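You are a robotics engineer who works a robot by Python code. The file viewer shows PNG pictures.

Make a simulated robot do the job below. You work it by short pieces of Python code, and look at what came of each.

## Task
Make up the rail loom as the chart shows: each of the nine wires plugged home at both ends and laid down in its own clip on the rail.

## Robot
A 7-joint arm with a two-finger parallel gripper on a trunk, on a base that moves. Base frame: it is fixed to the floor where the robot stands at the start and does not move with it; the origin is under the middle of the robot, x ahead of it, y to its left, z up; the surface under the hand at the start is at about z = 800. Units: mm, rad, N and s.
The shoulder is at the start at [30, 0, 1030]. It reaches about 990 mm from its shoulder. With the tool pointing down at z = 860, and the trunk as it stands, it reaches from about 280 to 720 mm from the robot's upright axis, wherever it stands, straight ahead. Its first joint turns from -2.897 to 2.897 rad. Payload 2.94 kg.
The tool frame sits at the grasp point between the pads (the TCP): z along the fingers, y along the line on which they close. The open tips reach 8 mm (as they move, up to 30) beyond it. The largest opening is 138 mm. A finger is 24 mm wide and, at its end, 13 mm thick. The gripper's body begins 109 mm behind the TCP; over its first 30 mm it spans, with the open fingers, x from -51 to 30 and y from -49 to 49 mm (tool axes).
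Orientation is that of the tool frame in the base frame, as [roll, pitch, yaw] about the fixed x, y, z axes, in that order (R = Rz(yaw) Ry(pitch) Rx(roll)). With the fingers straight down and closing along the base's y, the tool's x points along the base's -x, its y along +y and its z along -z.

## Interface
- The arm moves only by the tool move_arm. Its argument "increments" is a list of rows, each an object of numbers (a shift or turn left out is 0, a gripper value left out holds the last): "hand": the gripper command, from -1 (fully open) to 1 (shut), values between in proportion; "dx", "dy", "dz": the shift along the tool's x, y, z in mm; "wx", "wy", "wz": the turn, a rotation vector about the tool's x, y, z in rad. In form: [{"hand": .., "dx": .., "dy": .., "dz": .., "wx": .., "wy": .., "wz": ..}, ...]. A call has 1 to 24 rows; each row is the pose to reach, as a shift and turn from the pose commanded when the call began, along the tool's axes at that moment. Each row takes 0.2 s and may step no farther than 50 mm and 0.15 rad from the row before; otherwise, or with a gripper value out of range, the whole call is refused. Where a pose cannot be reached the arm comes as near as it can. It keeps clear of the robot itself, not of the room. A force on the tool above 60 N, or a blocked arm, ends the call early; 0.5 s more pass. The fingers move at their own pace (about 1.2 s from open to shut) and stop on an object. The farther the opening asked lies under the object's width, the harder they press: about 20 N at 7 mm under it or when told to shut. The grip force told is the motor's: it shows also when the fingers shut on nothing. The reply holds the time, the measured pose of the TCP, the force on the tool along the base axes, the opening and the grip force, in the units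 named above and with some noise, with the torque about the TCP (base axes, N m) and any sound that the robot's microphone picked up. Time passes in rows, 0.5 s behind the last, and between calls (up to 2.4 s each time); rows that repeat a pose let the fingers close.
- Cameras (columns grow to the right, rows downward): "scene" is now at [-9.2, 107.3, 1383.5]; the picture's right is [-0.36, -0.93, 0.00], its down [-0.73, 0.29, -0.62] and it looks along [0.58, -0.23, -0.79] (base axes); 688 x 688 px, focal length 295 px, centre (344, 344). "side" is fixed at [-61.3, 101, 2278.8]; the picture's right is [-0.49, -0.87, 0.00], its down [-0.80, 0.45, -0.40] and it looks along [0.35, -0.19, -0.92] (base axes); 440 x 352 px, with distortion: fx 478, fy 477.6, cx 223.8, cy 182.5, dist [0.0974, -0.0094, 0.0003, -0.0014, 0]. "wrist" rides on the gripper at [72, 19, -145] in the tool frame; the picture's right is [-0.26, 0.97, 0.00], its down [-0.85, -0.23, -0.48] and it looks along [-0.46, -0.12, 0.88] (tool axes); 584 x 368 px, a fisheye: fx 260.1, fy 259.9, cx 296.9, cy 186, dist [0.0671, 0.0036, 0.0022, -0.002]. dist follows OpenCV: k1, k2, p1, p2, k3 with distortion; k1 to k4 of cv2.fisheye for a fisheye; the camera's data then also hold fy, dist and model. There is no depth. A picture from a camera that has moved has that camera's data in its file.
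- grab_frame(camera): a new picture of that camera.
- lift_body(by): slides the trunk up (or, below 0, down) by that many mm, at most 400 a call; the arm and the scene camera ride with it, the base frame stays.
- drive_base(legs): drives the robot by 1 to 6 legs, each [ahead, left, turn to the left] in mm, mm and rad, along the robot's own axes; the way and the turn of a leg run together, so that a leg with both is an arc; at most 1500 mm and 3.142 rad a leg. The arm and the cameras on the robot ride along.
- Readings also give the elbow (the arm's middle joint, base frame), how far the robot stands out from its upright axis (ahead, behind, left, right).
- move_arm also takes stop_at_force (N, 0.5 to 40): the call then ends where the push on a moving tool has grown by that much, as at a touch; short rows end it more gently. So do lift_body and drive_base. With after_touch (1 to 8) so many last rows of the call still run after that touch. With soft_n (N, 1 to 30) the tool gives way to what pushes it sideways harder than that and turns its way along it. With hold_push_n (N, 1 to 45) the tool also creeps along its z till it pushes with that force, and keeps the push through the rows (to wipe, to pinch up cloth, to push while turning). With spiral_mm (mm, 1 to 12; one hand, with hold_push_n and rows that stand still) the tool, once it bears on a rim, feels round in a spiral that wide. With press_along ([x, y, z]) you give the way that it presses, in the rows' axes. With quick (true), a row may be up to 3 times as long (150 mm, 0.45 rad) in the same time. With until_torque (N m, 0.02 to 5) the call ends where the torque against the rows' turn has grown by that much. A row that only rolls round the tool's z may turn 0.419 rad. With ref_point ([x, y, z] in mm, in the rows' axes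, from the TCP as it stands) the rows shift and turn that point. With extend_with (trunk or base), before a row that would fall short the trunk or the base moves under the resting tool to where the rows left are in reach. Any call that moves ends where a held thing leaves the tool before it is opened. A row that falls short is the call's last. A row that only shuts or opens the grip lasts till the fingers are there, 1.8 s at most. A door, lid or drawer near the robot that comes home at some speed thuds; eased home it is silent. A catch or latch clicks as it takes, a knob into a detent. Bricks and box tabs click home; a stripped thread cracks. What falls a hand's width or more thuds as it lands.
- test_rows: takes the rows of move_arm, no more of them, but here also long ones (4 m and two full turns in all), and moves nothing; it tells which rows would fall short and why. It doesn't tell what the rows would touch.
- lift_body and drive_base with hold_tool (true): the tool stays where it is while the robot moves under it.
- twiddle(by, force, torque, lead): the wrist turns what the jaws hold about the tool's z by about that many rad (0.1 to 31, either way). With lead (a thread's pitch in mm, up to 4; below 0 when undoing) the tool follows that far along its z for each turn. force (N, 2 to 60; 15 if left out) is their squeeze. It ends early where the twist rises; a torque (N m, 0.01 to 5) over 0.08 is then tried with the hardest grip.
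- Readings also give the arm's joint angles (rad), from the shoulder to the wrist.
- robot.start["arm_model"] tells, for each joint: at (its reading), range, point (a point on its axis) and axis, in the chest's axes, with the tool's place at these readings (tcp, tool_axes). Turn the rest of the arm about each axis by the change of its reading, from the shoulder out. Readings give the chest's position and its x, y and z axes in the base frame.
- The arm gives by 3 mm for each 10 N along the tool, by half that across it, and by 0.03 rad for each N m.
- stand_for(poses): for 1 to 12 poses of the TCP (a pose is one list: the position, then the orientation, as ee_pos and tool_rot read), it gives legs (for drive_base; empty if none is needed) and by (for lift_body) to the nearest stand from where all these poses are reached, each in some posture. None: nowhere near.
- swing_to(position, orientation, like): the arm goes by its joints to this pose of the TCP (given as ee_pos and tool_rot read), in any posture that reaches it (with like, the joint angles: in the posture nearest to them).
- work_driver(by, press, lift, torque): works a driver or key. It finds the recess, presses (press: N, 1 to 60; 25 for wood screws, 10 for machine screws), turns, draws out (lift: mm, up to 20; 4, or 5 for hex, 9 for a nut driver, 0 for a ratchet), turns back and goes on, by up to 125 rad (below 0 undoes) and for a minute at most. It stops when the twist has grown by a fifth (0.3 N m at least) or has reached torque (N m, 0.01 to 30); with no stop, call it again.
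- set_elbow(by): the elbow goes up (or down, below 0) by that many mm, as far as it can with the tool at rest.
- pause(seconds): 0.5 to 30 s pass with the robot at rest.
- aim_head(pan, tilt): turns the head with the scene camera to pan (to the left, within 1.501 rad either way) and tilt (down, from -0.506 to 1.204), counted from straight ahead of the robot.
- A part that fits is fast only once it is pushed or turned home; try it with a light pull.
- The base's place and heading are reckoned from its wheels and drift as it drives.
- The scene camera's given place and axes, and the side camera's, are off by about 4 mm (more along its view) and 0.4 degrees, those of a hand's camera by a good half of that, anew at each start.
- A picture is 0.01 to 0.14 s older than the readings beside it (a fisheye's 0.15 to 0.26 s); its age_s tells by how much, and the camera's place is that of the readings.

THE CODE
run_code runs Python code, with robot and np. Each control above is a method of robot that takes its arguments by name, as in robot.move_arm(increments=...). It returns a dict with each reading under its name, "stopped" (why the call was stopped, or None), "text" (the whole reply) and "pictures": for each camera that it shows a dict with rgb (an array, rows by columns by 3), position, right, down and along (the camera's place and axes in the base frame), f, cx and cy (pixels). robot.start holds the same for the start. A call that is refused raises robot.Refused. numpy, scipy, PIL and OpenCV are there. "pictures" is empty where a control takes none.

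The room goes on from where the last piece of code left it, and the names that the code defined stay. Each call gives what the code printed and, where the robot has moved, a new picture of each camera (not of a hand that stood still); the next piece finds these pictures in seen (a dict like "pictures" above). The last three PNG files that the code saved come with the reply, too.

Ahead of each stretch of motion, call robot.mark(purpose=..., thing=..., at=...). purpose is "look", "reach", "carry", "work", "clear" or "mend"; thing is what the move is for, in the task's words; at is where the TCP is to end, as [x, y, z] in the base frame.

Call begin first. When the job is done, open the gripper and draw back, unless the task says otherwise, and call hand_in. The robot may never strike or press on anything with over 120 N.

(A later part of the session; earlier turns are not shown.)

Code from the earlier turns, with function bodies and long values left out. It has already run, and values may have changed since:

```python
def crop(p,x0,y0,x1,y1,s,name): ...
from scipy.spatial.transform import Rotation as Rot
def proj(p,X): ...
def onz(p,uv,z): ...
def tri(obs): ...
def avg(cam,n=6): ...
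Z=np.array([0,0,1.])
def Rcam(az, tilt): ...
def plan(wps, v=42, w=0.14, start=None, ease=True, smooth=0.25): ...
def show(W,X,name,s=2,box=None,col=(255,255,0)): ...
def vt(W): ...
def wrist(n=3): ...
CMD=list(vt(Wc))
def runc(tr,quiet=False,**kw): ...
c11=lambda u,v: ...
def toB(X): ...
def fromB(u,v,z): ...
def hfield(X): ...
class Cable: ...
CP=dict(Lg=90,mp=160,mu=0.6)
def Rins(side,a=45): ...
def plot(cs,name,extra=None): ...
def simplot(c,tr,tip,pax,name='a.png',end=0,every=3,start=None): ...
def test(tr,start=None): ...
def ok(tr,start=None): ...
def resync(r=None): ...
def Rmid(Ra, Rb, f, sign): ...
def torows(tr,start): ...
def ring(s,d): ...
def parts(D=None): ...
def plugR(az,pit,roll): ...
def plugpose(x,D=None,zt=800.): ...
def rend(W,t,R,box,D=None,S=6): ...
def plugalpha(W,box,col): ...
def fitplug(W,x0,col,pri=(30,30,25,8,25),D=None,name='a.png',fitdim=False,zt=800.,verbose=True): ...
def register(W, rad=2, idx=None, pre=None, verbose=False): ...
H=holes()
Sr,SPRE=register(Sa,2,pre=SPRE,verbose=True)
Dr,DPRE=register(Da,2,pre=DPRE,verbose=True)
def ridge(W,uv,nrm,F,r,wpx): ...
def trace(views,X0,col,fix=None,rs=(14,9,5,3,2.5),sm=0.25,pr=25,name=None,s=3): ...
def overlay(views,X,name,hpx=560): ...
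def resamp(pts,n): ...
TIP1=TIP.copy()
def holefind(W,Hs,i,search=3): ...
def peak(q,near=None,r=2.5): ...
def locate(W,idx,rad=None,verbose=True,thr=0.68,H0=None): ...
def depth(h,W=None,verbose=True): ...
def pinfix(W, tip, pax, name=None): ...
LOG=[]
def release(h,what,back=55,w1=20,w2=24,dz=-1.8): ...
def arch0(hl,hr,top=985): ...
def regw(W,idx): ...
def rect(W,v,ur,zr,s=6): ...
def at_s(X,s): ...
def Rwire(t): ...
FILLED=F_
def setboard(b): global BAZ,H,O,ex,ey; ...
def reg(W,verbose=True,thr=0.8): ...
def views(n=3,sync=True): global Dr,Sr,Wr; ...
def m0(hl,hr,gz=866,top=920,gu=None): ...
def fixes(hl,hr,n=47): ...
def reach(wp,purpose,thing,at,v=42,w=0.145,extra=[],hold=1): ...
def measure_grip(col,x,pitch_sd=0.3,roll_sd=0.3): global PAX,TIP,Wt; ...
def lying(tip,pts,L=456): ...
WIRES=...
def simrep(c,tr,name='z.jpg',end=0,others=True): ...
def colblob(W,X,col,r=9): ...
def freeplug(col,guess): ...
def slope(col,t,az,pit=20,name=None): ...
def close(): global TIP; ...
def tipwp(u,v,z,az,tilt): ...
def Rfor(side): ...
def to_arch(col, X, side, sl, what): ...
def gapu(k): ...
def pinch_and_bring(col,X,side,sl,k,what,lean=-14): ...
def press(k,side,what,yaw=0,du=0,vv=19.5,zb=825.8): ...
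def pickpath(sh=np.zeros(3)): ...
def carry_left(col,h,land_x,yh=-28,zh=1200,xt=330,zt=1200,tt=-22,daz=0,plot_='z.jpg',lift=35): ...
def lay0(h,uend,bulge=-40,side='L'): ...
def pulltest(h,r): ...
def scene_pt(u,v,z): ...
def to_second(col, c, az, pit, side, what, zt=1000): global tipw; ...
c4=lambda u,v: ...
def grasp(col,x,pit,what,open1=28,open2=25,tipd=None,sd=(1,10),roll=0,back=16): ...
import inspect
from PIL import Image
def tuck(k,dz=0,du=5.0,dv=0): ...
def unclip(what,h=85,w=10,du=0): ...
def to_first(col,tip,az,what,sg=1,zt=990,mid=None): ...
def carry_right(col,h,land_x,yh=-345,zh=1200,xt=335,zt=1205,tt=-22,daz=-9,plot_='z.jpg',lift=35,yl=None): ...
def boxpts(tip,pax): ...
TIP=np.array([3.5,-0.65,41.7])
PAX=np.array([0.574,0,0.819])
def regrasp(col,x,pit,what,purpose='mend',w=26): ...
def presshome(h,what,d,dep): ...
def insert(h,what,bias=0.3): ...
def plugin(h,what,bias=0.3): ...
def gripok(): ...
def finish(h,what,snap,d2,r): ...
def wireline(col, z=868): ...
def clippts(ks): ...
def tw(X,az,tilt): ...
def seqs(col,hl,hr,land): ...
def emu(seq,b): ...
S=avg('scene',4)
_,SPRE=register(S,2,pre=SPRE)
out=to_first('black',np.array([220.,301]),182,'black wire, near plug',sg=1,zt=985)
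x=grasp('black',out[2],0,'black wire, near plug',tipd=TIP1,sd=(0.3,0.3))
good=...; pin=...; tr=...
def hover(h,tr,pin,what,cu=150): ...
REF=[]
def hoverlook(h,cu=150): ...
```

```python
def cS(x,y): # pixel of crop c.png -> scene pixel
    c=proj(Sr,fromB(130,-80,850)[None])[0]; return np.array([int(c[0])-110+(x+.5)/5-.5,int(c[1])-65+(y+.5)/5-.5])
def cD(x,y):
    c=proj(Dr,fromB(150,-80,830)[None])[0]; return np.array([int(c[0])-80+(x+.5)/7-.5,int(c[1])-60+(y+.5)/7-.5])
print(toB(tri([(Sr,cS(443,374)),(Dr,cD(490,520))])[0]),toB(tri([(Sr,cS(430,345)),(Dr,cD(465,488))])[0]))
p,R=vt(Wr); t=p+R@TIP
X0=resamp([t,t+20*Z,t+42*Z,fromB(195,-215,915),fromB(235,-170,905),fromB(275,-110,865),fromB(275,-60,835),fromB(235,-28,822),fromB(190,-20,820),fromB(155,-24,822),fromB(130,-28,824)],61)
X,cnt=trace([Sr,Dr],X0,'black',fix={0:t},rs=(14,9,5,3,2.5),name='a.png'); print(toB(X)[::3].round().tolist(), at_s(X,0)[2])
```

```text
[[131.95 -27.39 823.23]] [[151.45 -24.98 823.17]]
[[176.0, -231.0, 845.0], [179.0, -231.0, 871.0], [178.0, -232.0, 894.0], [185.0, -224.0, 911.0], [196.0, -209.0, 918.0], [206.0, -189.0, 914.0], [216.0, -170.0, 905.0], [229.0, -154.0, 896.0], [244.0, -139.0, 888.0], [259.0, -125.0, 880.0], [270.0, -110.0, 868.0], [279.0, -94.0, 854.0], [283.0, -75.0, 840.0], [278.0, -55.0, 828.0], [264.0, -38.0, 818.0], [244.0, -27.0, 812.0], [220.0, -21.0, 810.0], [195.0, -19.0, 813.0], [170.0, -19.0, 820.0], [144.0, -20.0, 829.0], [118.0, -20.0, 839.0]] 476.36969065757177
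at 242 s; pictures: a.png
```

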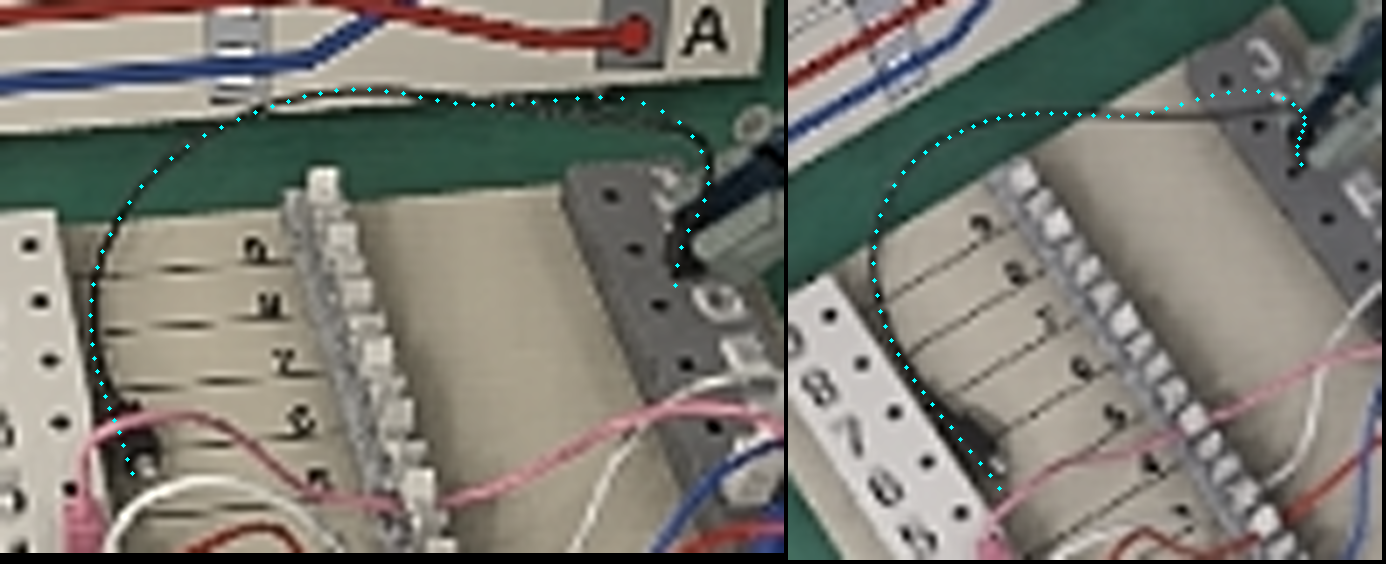

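```python
import textwrap
src=textwrap.dedent(inspect.getsource(Cable.step)).replace('0.85','getattr(s,"damp",0.85)'); exec(src,globals()); Cable.step=step
def shape(tr,n=6):
    P=np.array([CMD[0]]*(n-1)+[a[0] for a in tr]+[tr[-1][0]]*(n-1)); Rs=Rot.from_matrix(np.array([CMD[1]]*(n-1)+[a[1] for a in tr]+[tr[-1][1]]*(n-1)))
    return [(P[i:i+n].mean(0),Rs[i:i+n].mean().as_matrix(),tr[-1][2]) for i in range(len(P)-n+1)]
Xb=resamp([t,t+20*Z,t+42*Z,fromB(195,-212,908),fromB(232,-160,890),fromB(270,-110,868),fromB(283,-75,840),fromB(264,-38,820),fromB(220,-23,813),fromB(170,-22,816),fromB(135,-27,817)],61)
wp=[(np.array([478,-290,980.]),Rcam(272,-40)),(np.array([465,-190,1140.]),Rcam(270,-32)),(np.array([460,-150,1238.]),Rcam(268,-28)),(np.array([482,-12,1242.]),Rcam(268,-28))]
tr=shape(plan(wp,start=tuple(CMD),v=42,w=0.13,ease=False)); print(len(tr),ok(tr))
c_=Cable(Xb,L=456,**CP); c_.damp=0.995; c2=simrep(c_,tr+[tr[-1]]*8,'a.png')
```

```text
18 (True, 'every row is in reach')
 tip track [(420, -86, 17), (423, -59, 45), (424, -58, 46), (423, -56, 40), (422, -59, 34), (422, -60, 32), (421, -60, 34), (483, 7, 59), (516, 93, 71), (466, 64, 64), (468, 88, 66), (506, 86, 66), (491, 71, 64), (468, 90, 66)]
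 free plug [482.  85. 885.] dir 131.0 u at L strip, rail, R strip 207.0 207.0 207.0
at 242 s; pictures: scene, wrist, side, a.png
```

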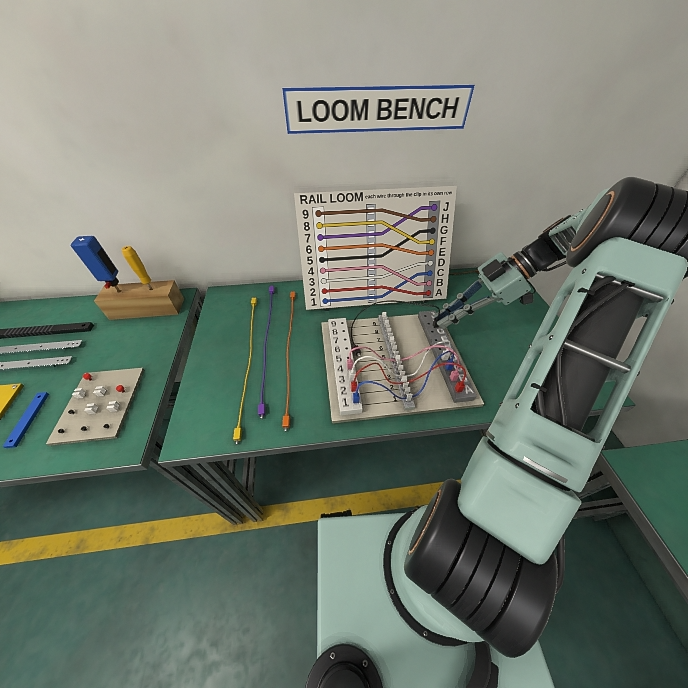

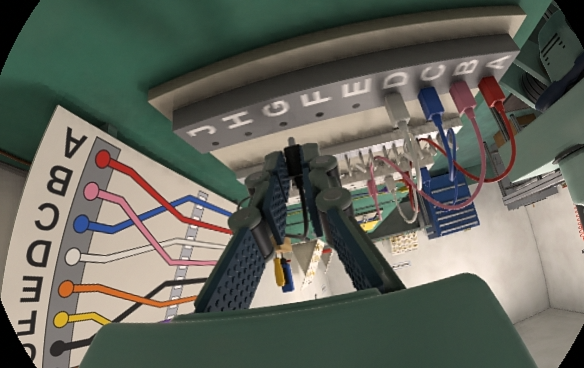

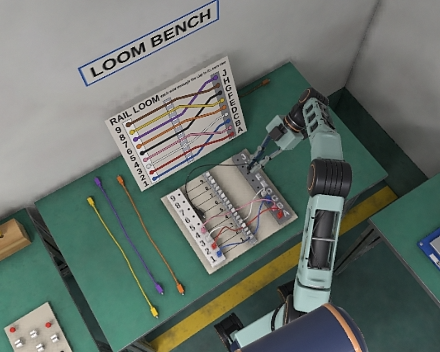

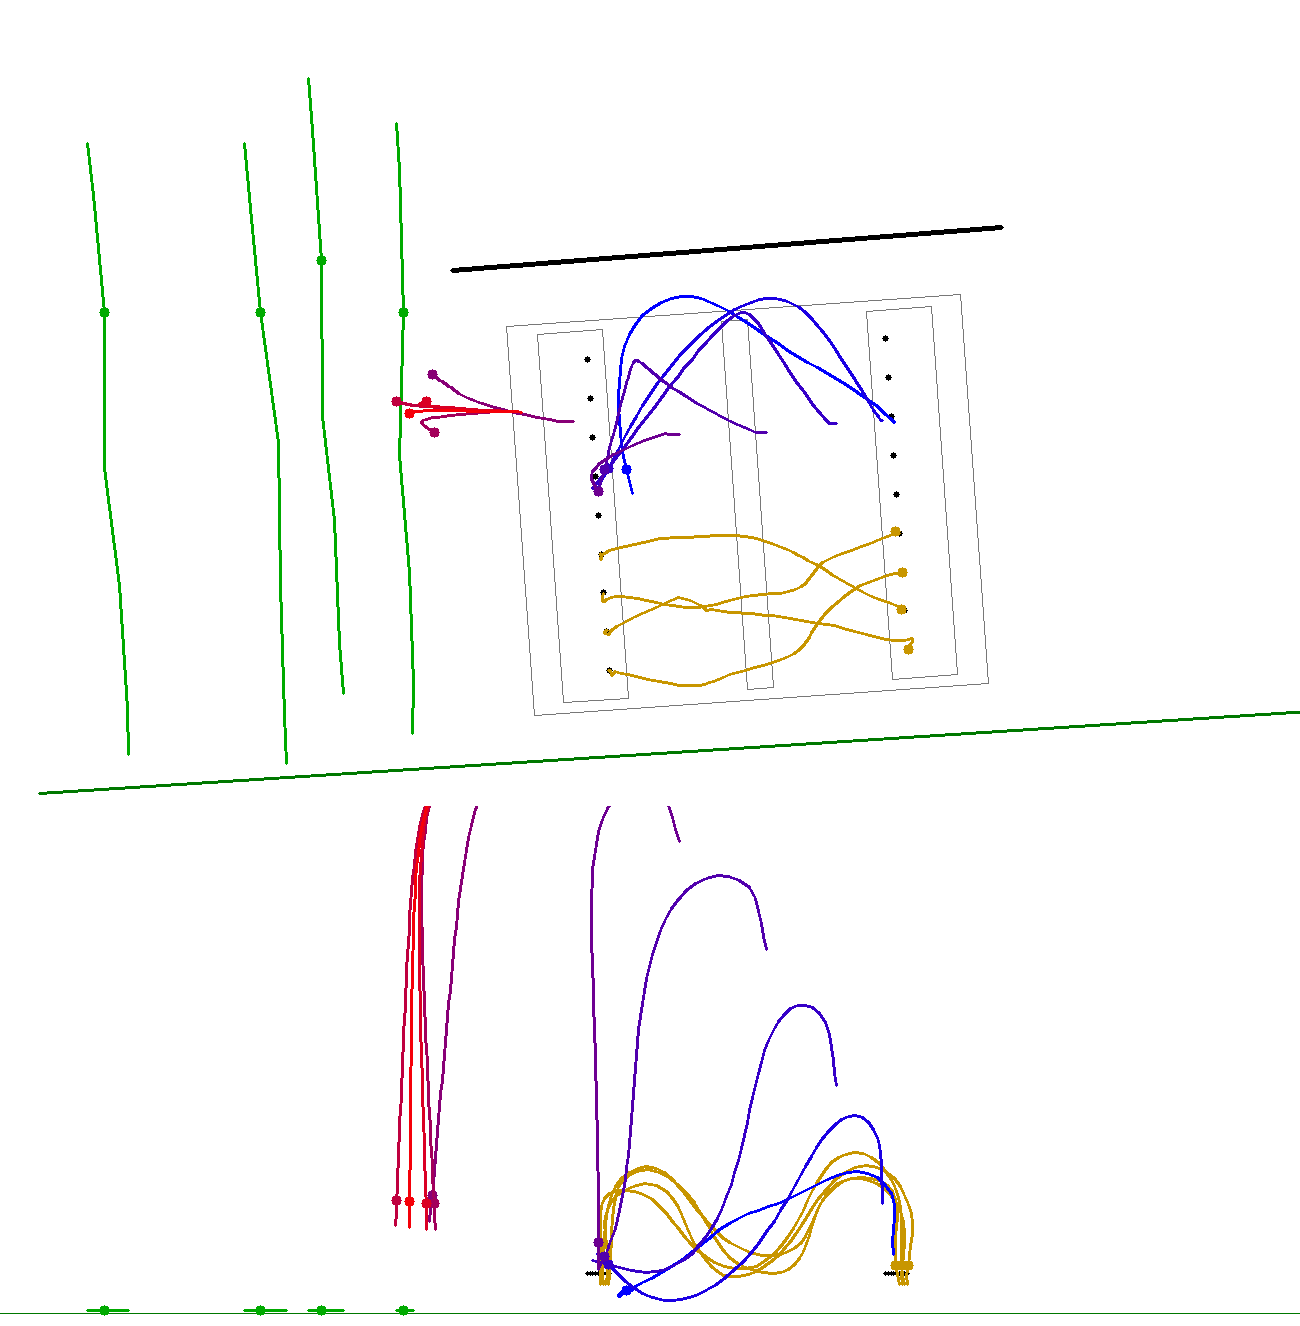

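```python
wp=[(np.array([478,-290,980.]),Rcam(272,-40)),(np.array([468,-190,1140.]),Rcam(270,-32)),(np.array([466,-150,1240.]),Rcam(268,-28)),(np.array([484,-15,1232.]),Rcam(268,-28))]
tr=shape(plan(wp,start=tuple(CMD),v=40,w=0.13,ease=False)); print(len(tr),ok(tr))
robot.mark(purpose='mend',thing='black wire, free end lifted off the board and laid out again',at=wp[-1][0].tolist())
r=runc(tr)
A=[robot.grab_frame(camera='scene')['pictures']['scene'] for i in range(3)]; D=robot.grab_frame(camera='side')['pictures']['side']
Image.fromarray(np.hstack([show(a,None,None,3,(230,120,400,420)) for a in A])).save('a.png'); crop(D,110,110,280,280,6,'b.png')
print([a.get('age_s') for a in A])
```

```text
19 (True, 'every row is in reach')
t 246.7 p [ 487.4  -16.2 1233.1] z [ 0.02  0.47 -0.88] x [-0.04 -0.88 -0.47] F [0.3, -0.4, -0.4] T [-0.04, 0.02, -0.03] w 13.2 ff 19.7 q [ 0.13  0.39  0.26  0.94  0.4   1.74 -1.34] stop None
   >> joints allow a turn about the tool's z of: [4.538, -1.745]
   vt [ 490.92  -14.78 1232.91] err [6.92 0.22 0.91] rot err mrad [ 5.  3. -3.]
[0.013, 0.043, 0.016]
at 247 s; pictures: scene, wrist, side, a.png, b.png
```

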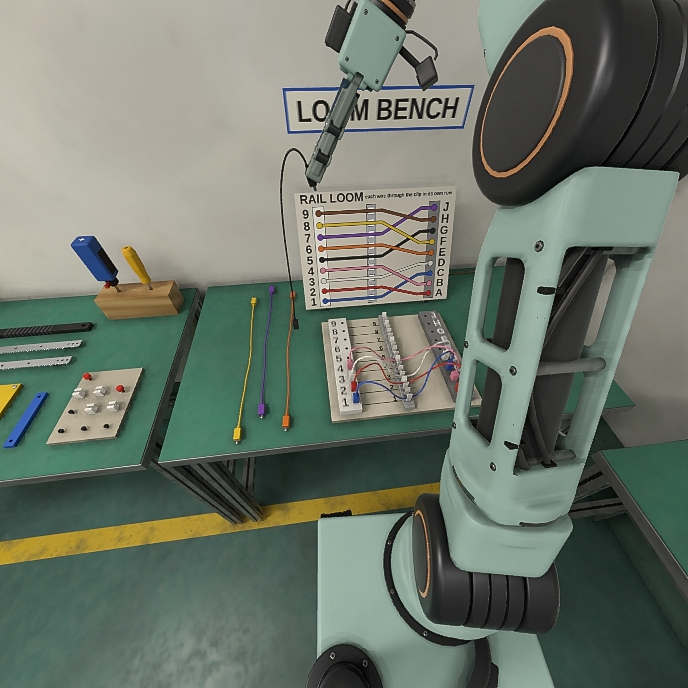

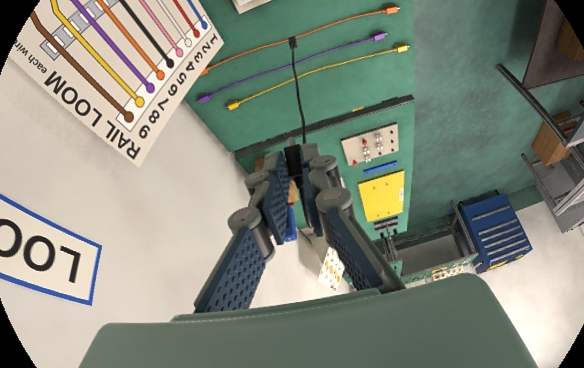

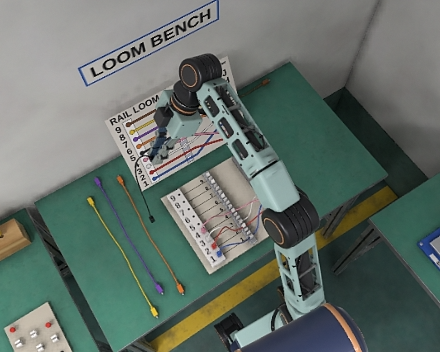

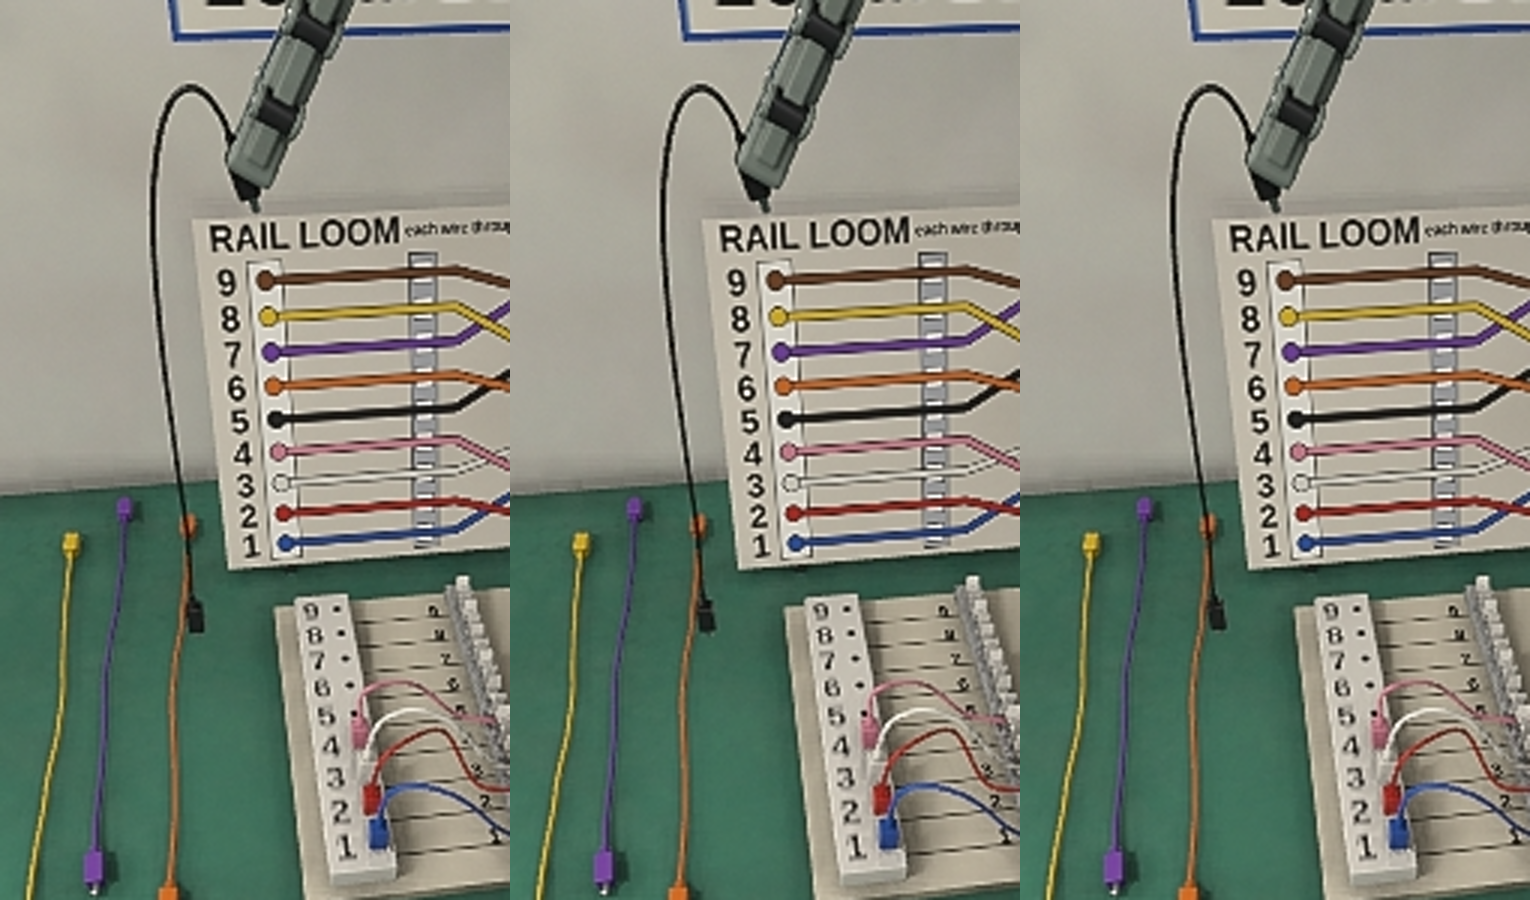

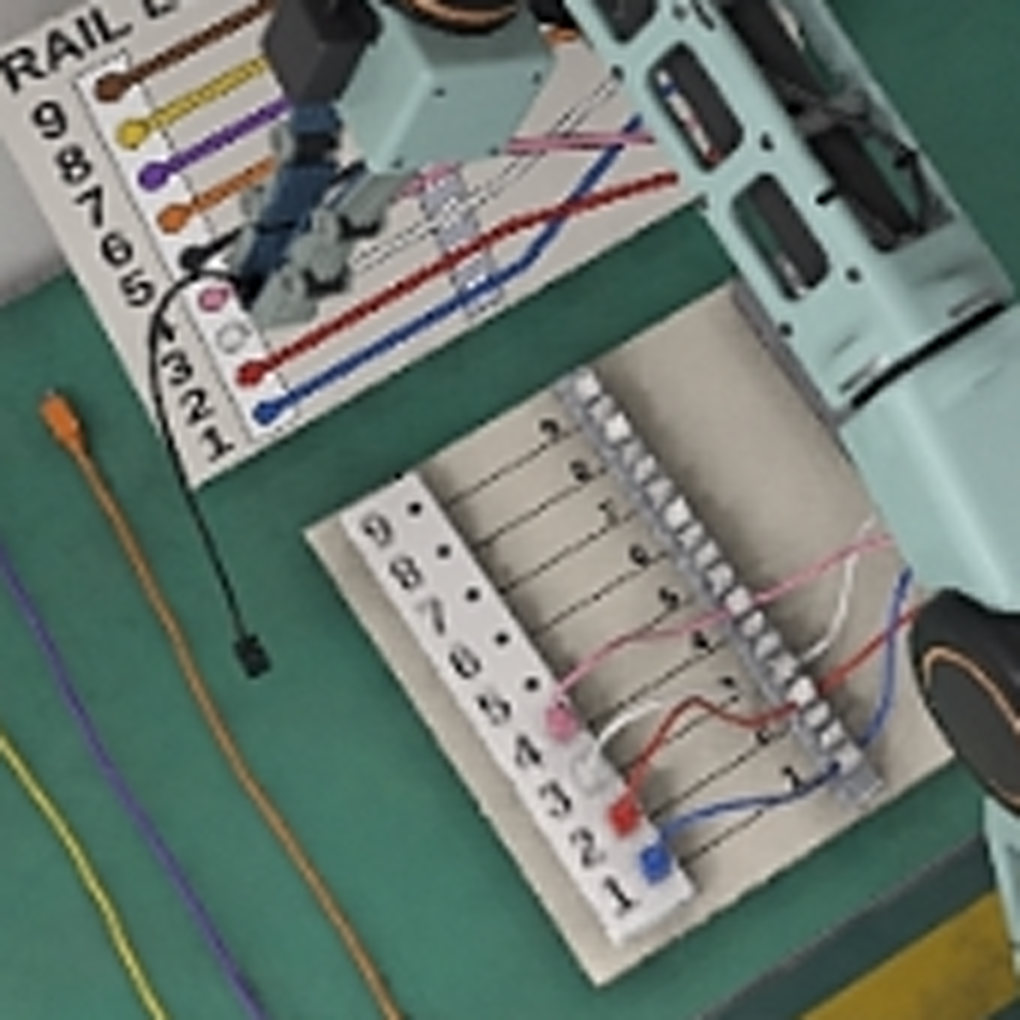

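```python
views(2)
Image.fromarray(np.hstack([show(Sr,None,None,10,(275,300,315,345)),show(Dr,None,None,10,(132,195,172,240)),show(Wr,None,None,10,(273,20,313,65))])).save('a.png')
for ob in [[(Sr,np.array([296.,325.3])),(Dr,np.array([151.8,219.]))],[(Sr,np.array([296.,325.3])),(Wr,np.array([292.5,42.5]))]]: print(tri(ob))
print(CMD[0])
```

```text
code38:25: RuntimeWarning: Mean of empty slice.
  best=(-1,None); r0=ray(W,proj(W,Hb[ii].mean(0)))[0]; e1=np.cross(r0,Z); e1/=np.linalg.norm(e1); e2=np.cross(r0,e1)
numpy/_core/_methods.py:136: RuntimeWarning: invalid value encountered in divide
  ret = um.true_divide(
code38:33: RuntimeWarning: Mean of empty slice.
  G=best[1]; c=Hb[ii].mean(0)
reg: too few holes
(array([473.88,  62.17, 876.37]), [array([ 0.2, -0.1]), array([-0.1,  0.1])])
(array([471.88,  64.69, 880.35]), [array([-1.1, -0.6]), array([-0. , -1.7])])
[ 489.38  -15.08 1232.65]
at 249 s; pictures: a.png
```

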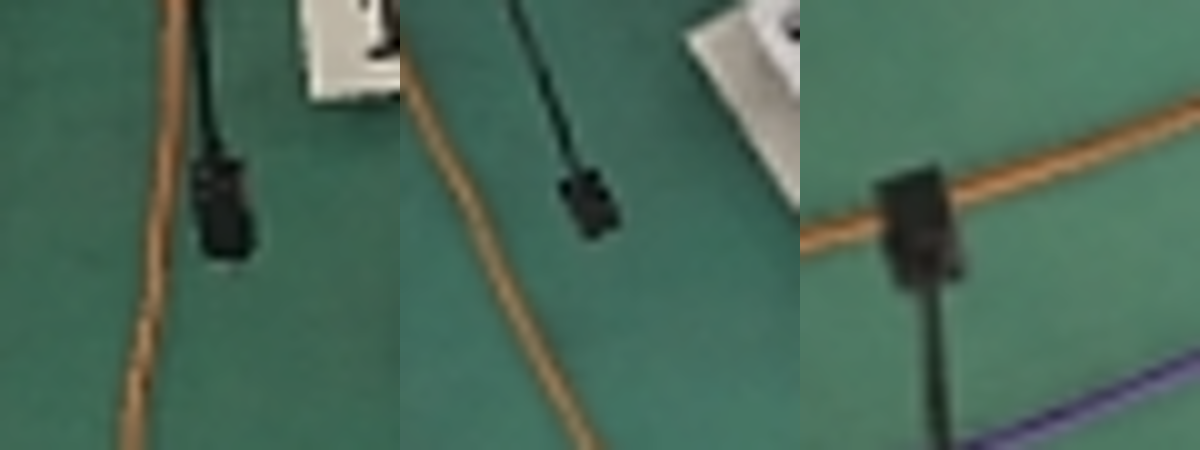

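```python
Rf=Rins('R'); pin=H[15]-Rf@TIP
wp=[(np.array([494,-8,1183.]),Rcam(268,-28)),(np.array([494,-75,1160.]),Rcam(269,-31)),(np.array([489,-182,1090.]),Rcam(271,-37)),(pin+np.array([4,8,88]),Rf),(pin+np.array([0,0,15]),Rf)]
tr=plan(wp,start=tuple(CMD),v=30,w=0.12); print(len(tr),ok(tr))
robot.mark(purpose='mend',thing='black wire, laid across the board, first plug to socket G',at=(pin+[0,0,15]).round().tolist())
r=runc(tr+[tr[-1]]); hoverlook(15)
```

```text
18 (True, 'every row is in reach')
t 253.5 p [ 478.9 -314.1  891.8] z [-0.04  0.7  -0.71] x [ 0.04 -0.71 -0.7 ] F [-0.8, -1.0, 0.0] T [0.02, 0.02, -0.02] w 13.2 ff 20.6 q [ 0.68  0.87  0.13  1.26  0.5   1.54 -2.35] stop None
   >> joints allow a turn about the tool's z of: [5.585, -1.571]
   vt [ 480.15 -314.57  892.09] err [-0.64 -4.38  2.54] rot err mrad [-11.   1.  -8.]
reg [13, 14, 15, 16, 17] [-0.3  -0.12  0.32] [ 0.38  1.2  -0.27] [0.2 0.1 0.2 0.  0.2]
board shift [ 1.46 -0.05  0.52] rot mrad [-0.06  0.83 -8.87] res {13: 0.2, 14: 0.1, 15: 0.2, 16: 0.0, 17: 0.2}
[  1.93   4.81 -16.75]
at 254 s; pictures: scene, wrist, side, a.png, b.png, c.png
```

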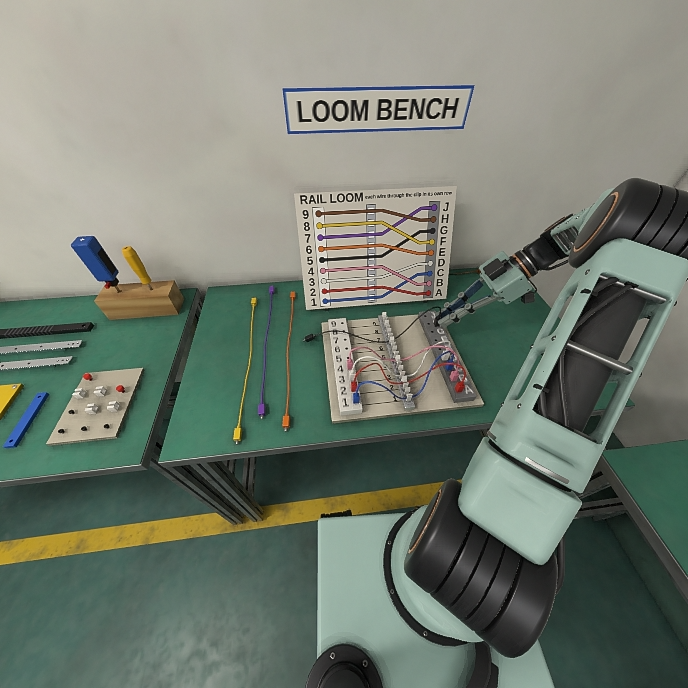

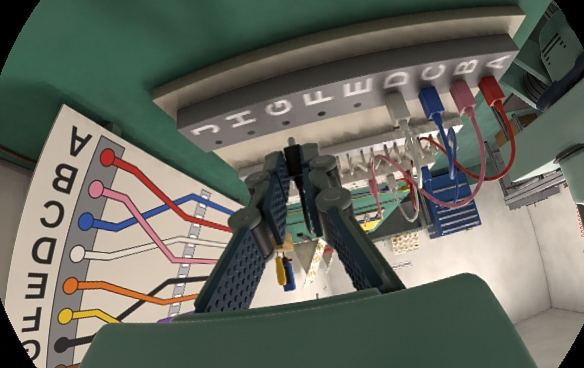

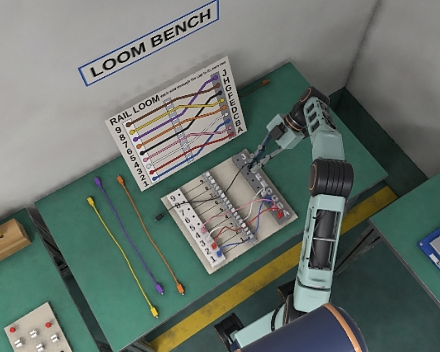

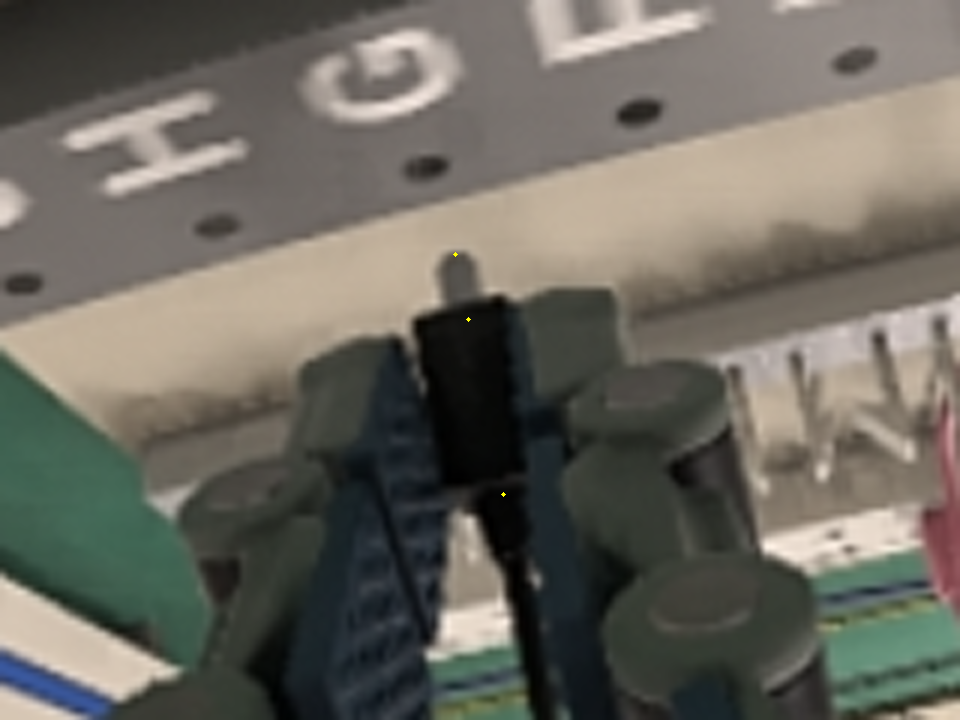

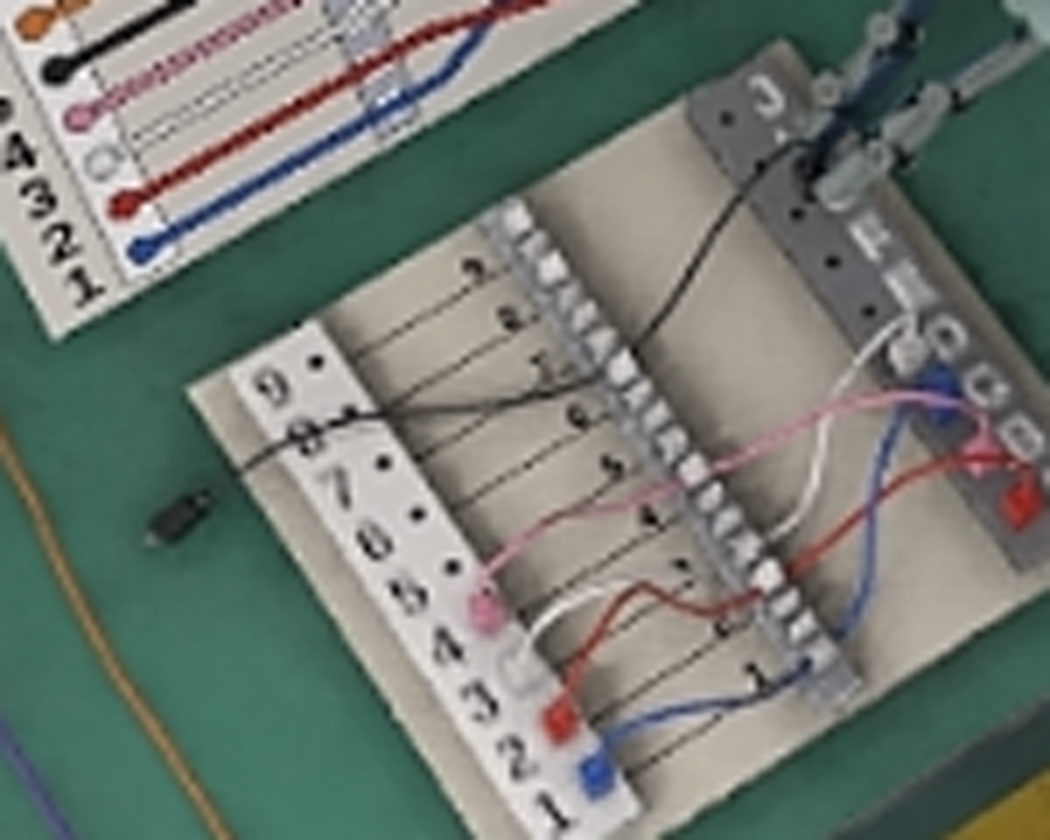

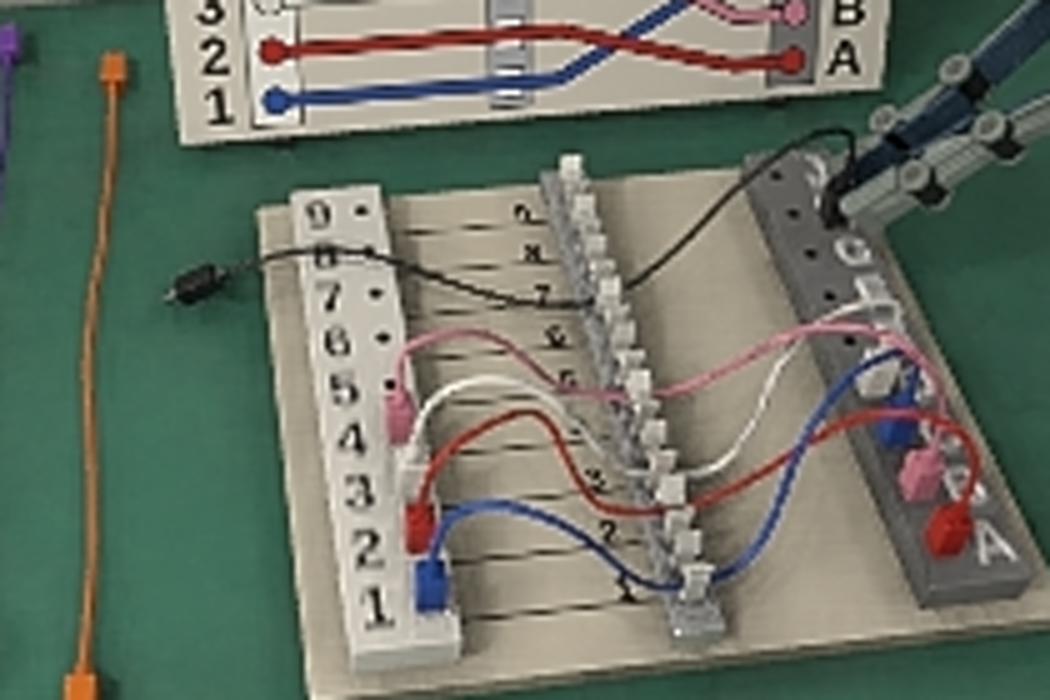

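```python
print(plugin(15,'black wire, plug in socket G'))
REF.append((15,Wr,set(FILLED)))
crop(Wr,215,95,415,235,6,'b.png')
c=proj(Sr,fromB(170,-115,840)[None])[0]; S8=avg('scene',8); crop(S8,int(c[0])-40,int(c[1])-32,int(c[0])+40,int(c[1])+32,13,'c.png')
```

```text
d [  1.95   4.5  -16.75]
d1 [ 1.21 -1.41 -4.16]
in [-1.0, 1.4, 2.9] [0.3  0.44 0.9 ]
met something
CHECK
False
at 256 s; pictures: scene, wrist, side, a.png, b.png, c.png
```

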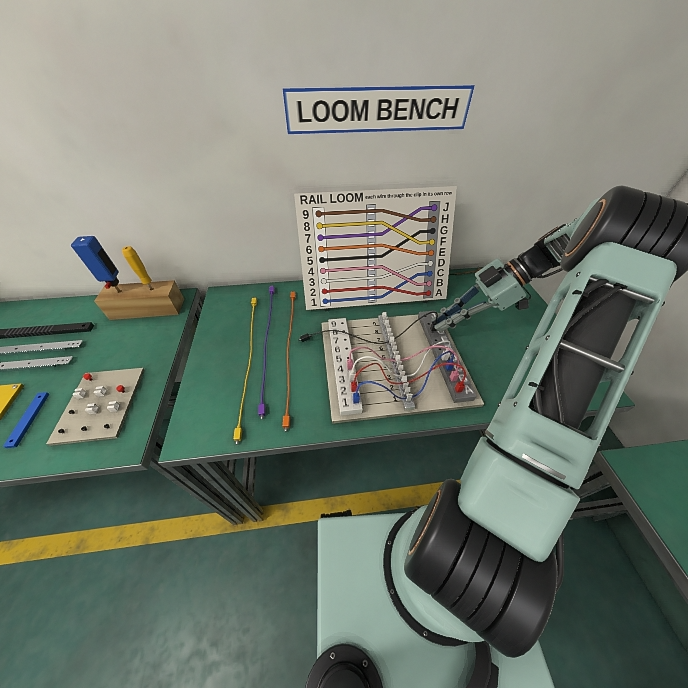

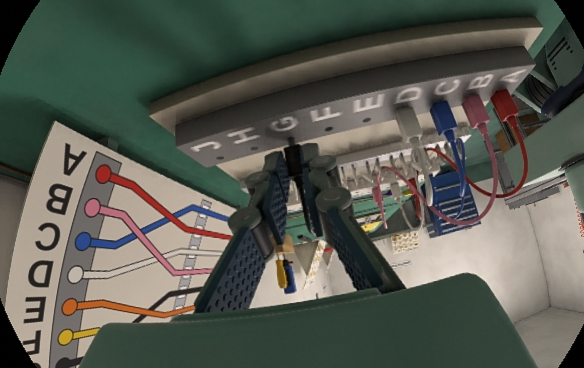

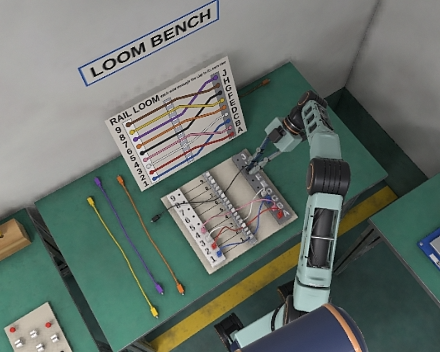

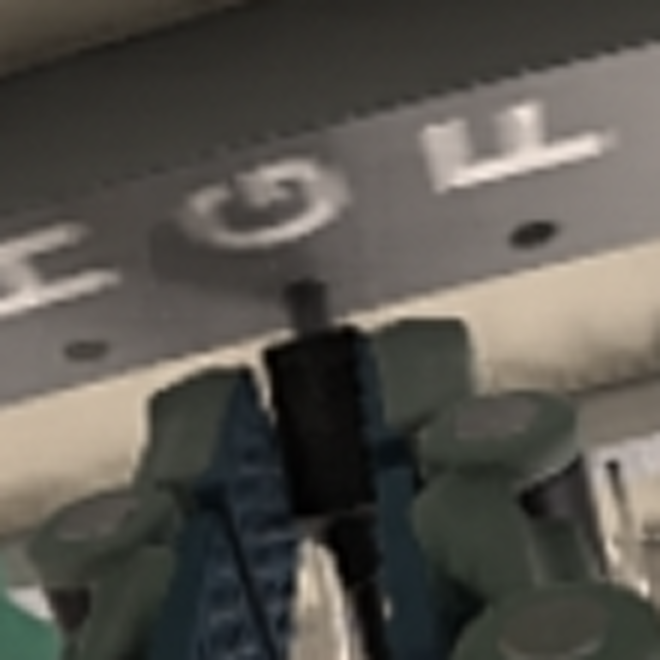

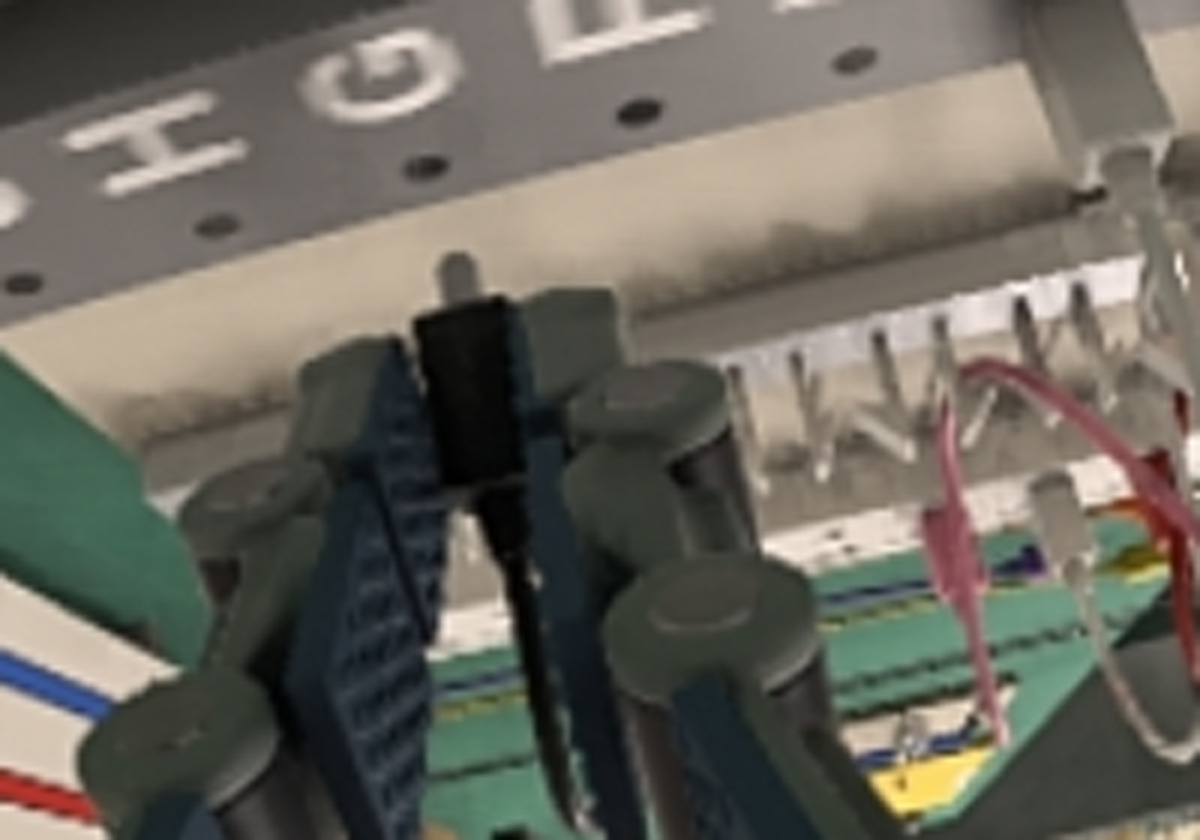

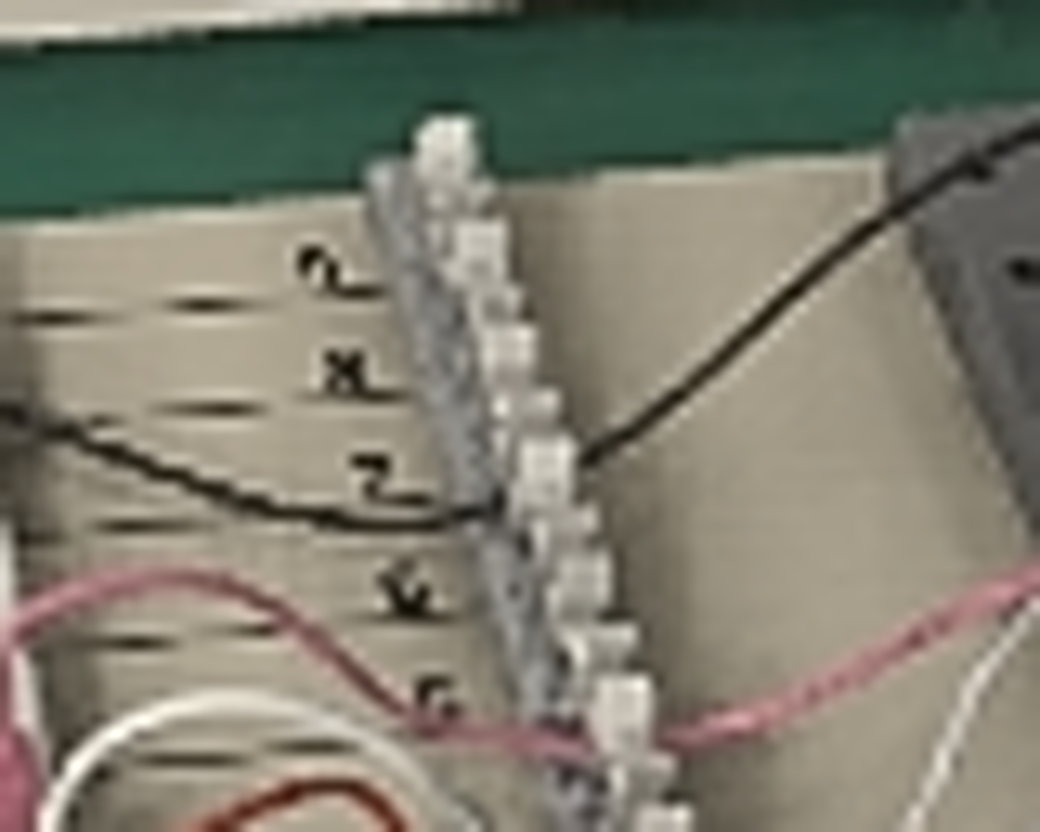

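```python
REF.pop()
def feel(h,what,off=(0,0,0),dz=2.6):
    p,R=CMD[0]+off,CMD[1]
    r=runc([(p-dz*f*Z,R,0) for f in (0.4,0.7,1)],stop_at_force=6,quiet=True); W=wrist(3); d2=depth(h,W,verbose=False); print('in',r['ft_force'],d2)
    if d2[2]<2.0 or np.linalg.norm(d2[:2])>1.6: crop(W,240,90,350,200,6,'a.png'); print('met something'); return False,d2,r
    return presshome(h,what,None,d2[2] if r['stopped'] else 3.2+dz)
def presshome(h,what,d,dep):
    m=CMD[0]+dep*Z; R=CMD[1]
    r=runc([(m+z*Z,R,0) for z in (-5.5,-7.5,-9.5,-12,-14.3,-16.5) if z<-dep-0.8],stop_at_force=22); snap='snap' in r['text']; W=wrist(3); d2=depth(h,W,verbose=False); print('snap',snap,'depth',d2); LOG.append((h,d,d2,snap))
    crop(W,240,90,350,200,6,'a.png'); return snap,d2,r
what='black wire, plug in socket G'
if finish(15,what,*feel(15,what,off=(-0.2,0.4,0))):
    REF.append((15,Wr,set(FILLED))); crop(Wr,215,95,415,235,6,'b.png')
```

```text
in [2.2, 0.2, 4.9] [0.32 0.26 2.77]
t 258.2 p [ 480.5 -310.   865.1] z [-0.04  0.71 -0.7 ] x [ 0.05 -0.7  -0.72] F [-0.1, 0.0, 16.6] T [0.38, 0.11, 0.0] w 13.2 ff 20.6 q [ 0.67  0.92  0.11  1.26  0.52  1.51 -2.39] stop None
   >> joints allow a turn about the tool's z of: [5.76, -1.571]
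   >> heard: snap
   vt [ 481.77 -308.79  864.73] err [-1.22  2.15  5.84] rot err mrad [23. -3. -2.]
snap True depth [0.34 0.52 9.56]
pull [2.6, 1.6, -5.0] depth [0.41 0.72 9.46]
t 260.8 p [ 483.8 -347.1  905. ] z [-0.04  0.71 -0.71] x [ 0.04 -0.71 -0.71] F [0.3, -0.5, 0.6] T [0.0, 0.02, -0.01] w 23.2 ff 0.1 q [ 0.7   0.92  0.11  1.12  0.5   1.64 -2.35] stop None
   >> joints allow a turn about the tool's z of: [5.585, -1.396]
   vt [ 484.32 -347.95  905.97] err [-1.11  1.38 -0.13] rot err mrad [ 9. -4. -6.]
reg [4, 7, 13, 14, 16, 17] [-0.18 -1.12  0.78] [ 2.29  2.01 -1.37] [0.3 0.5 0.1 0.2 0.  0.1]
at 261 s; pictures: scene, wrist, side, a.png, b.png
```

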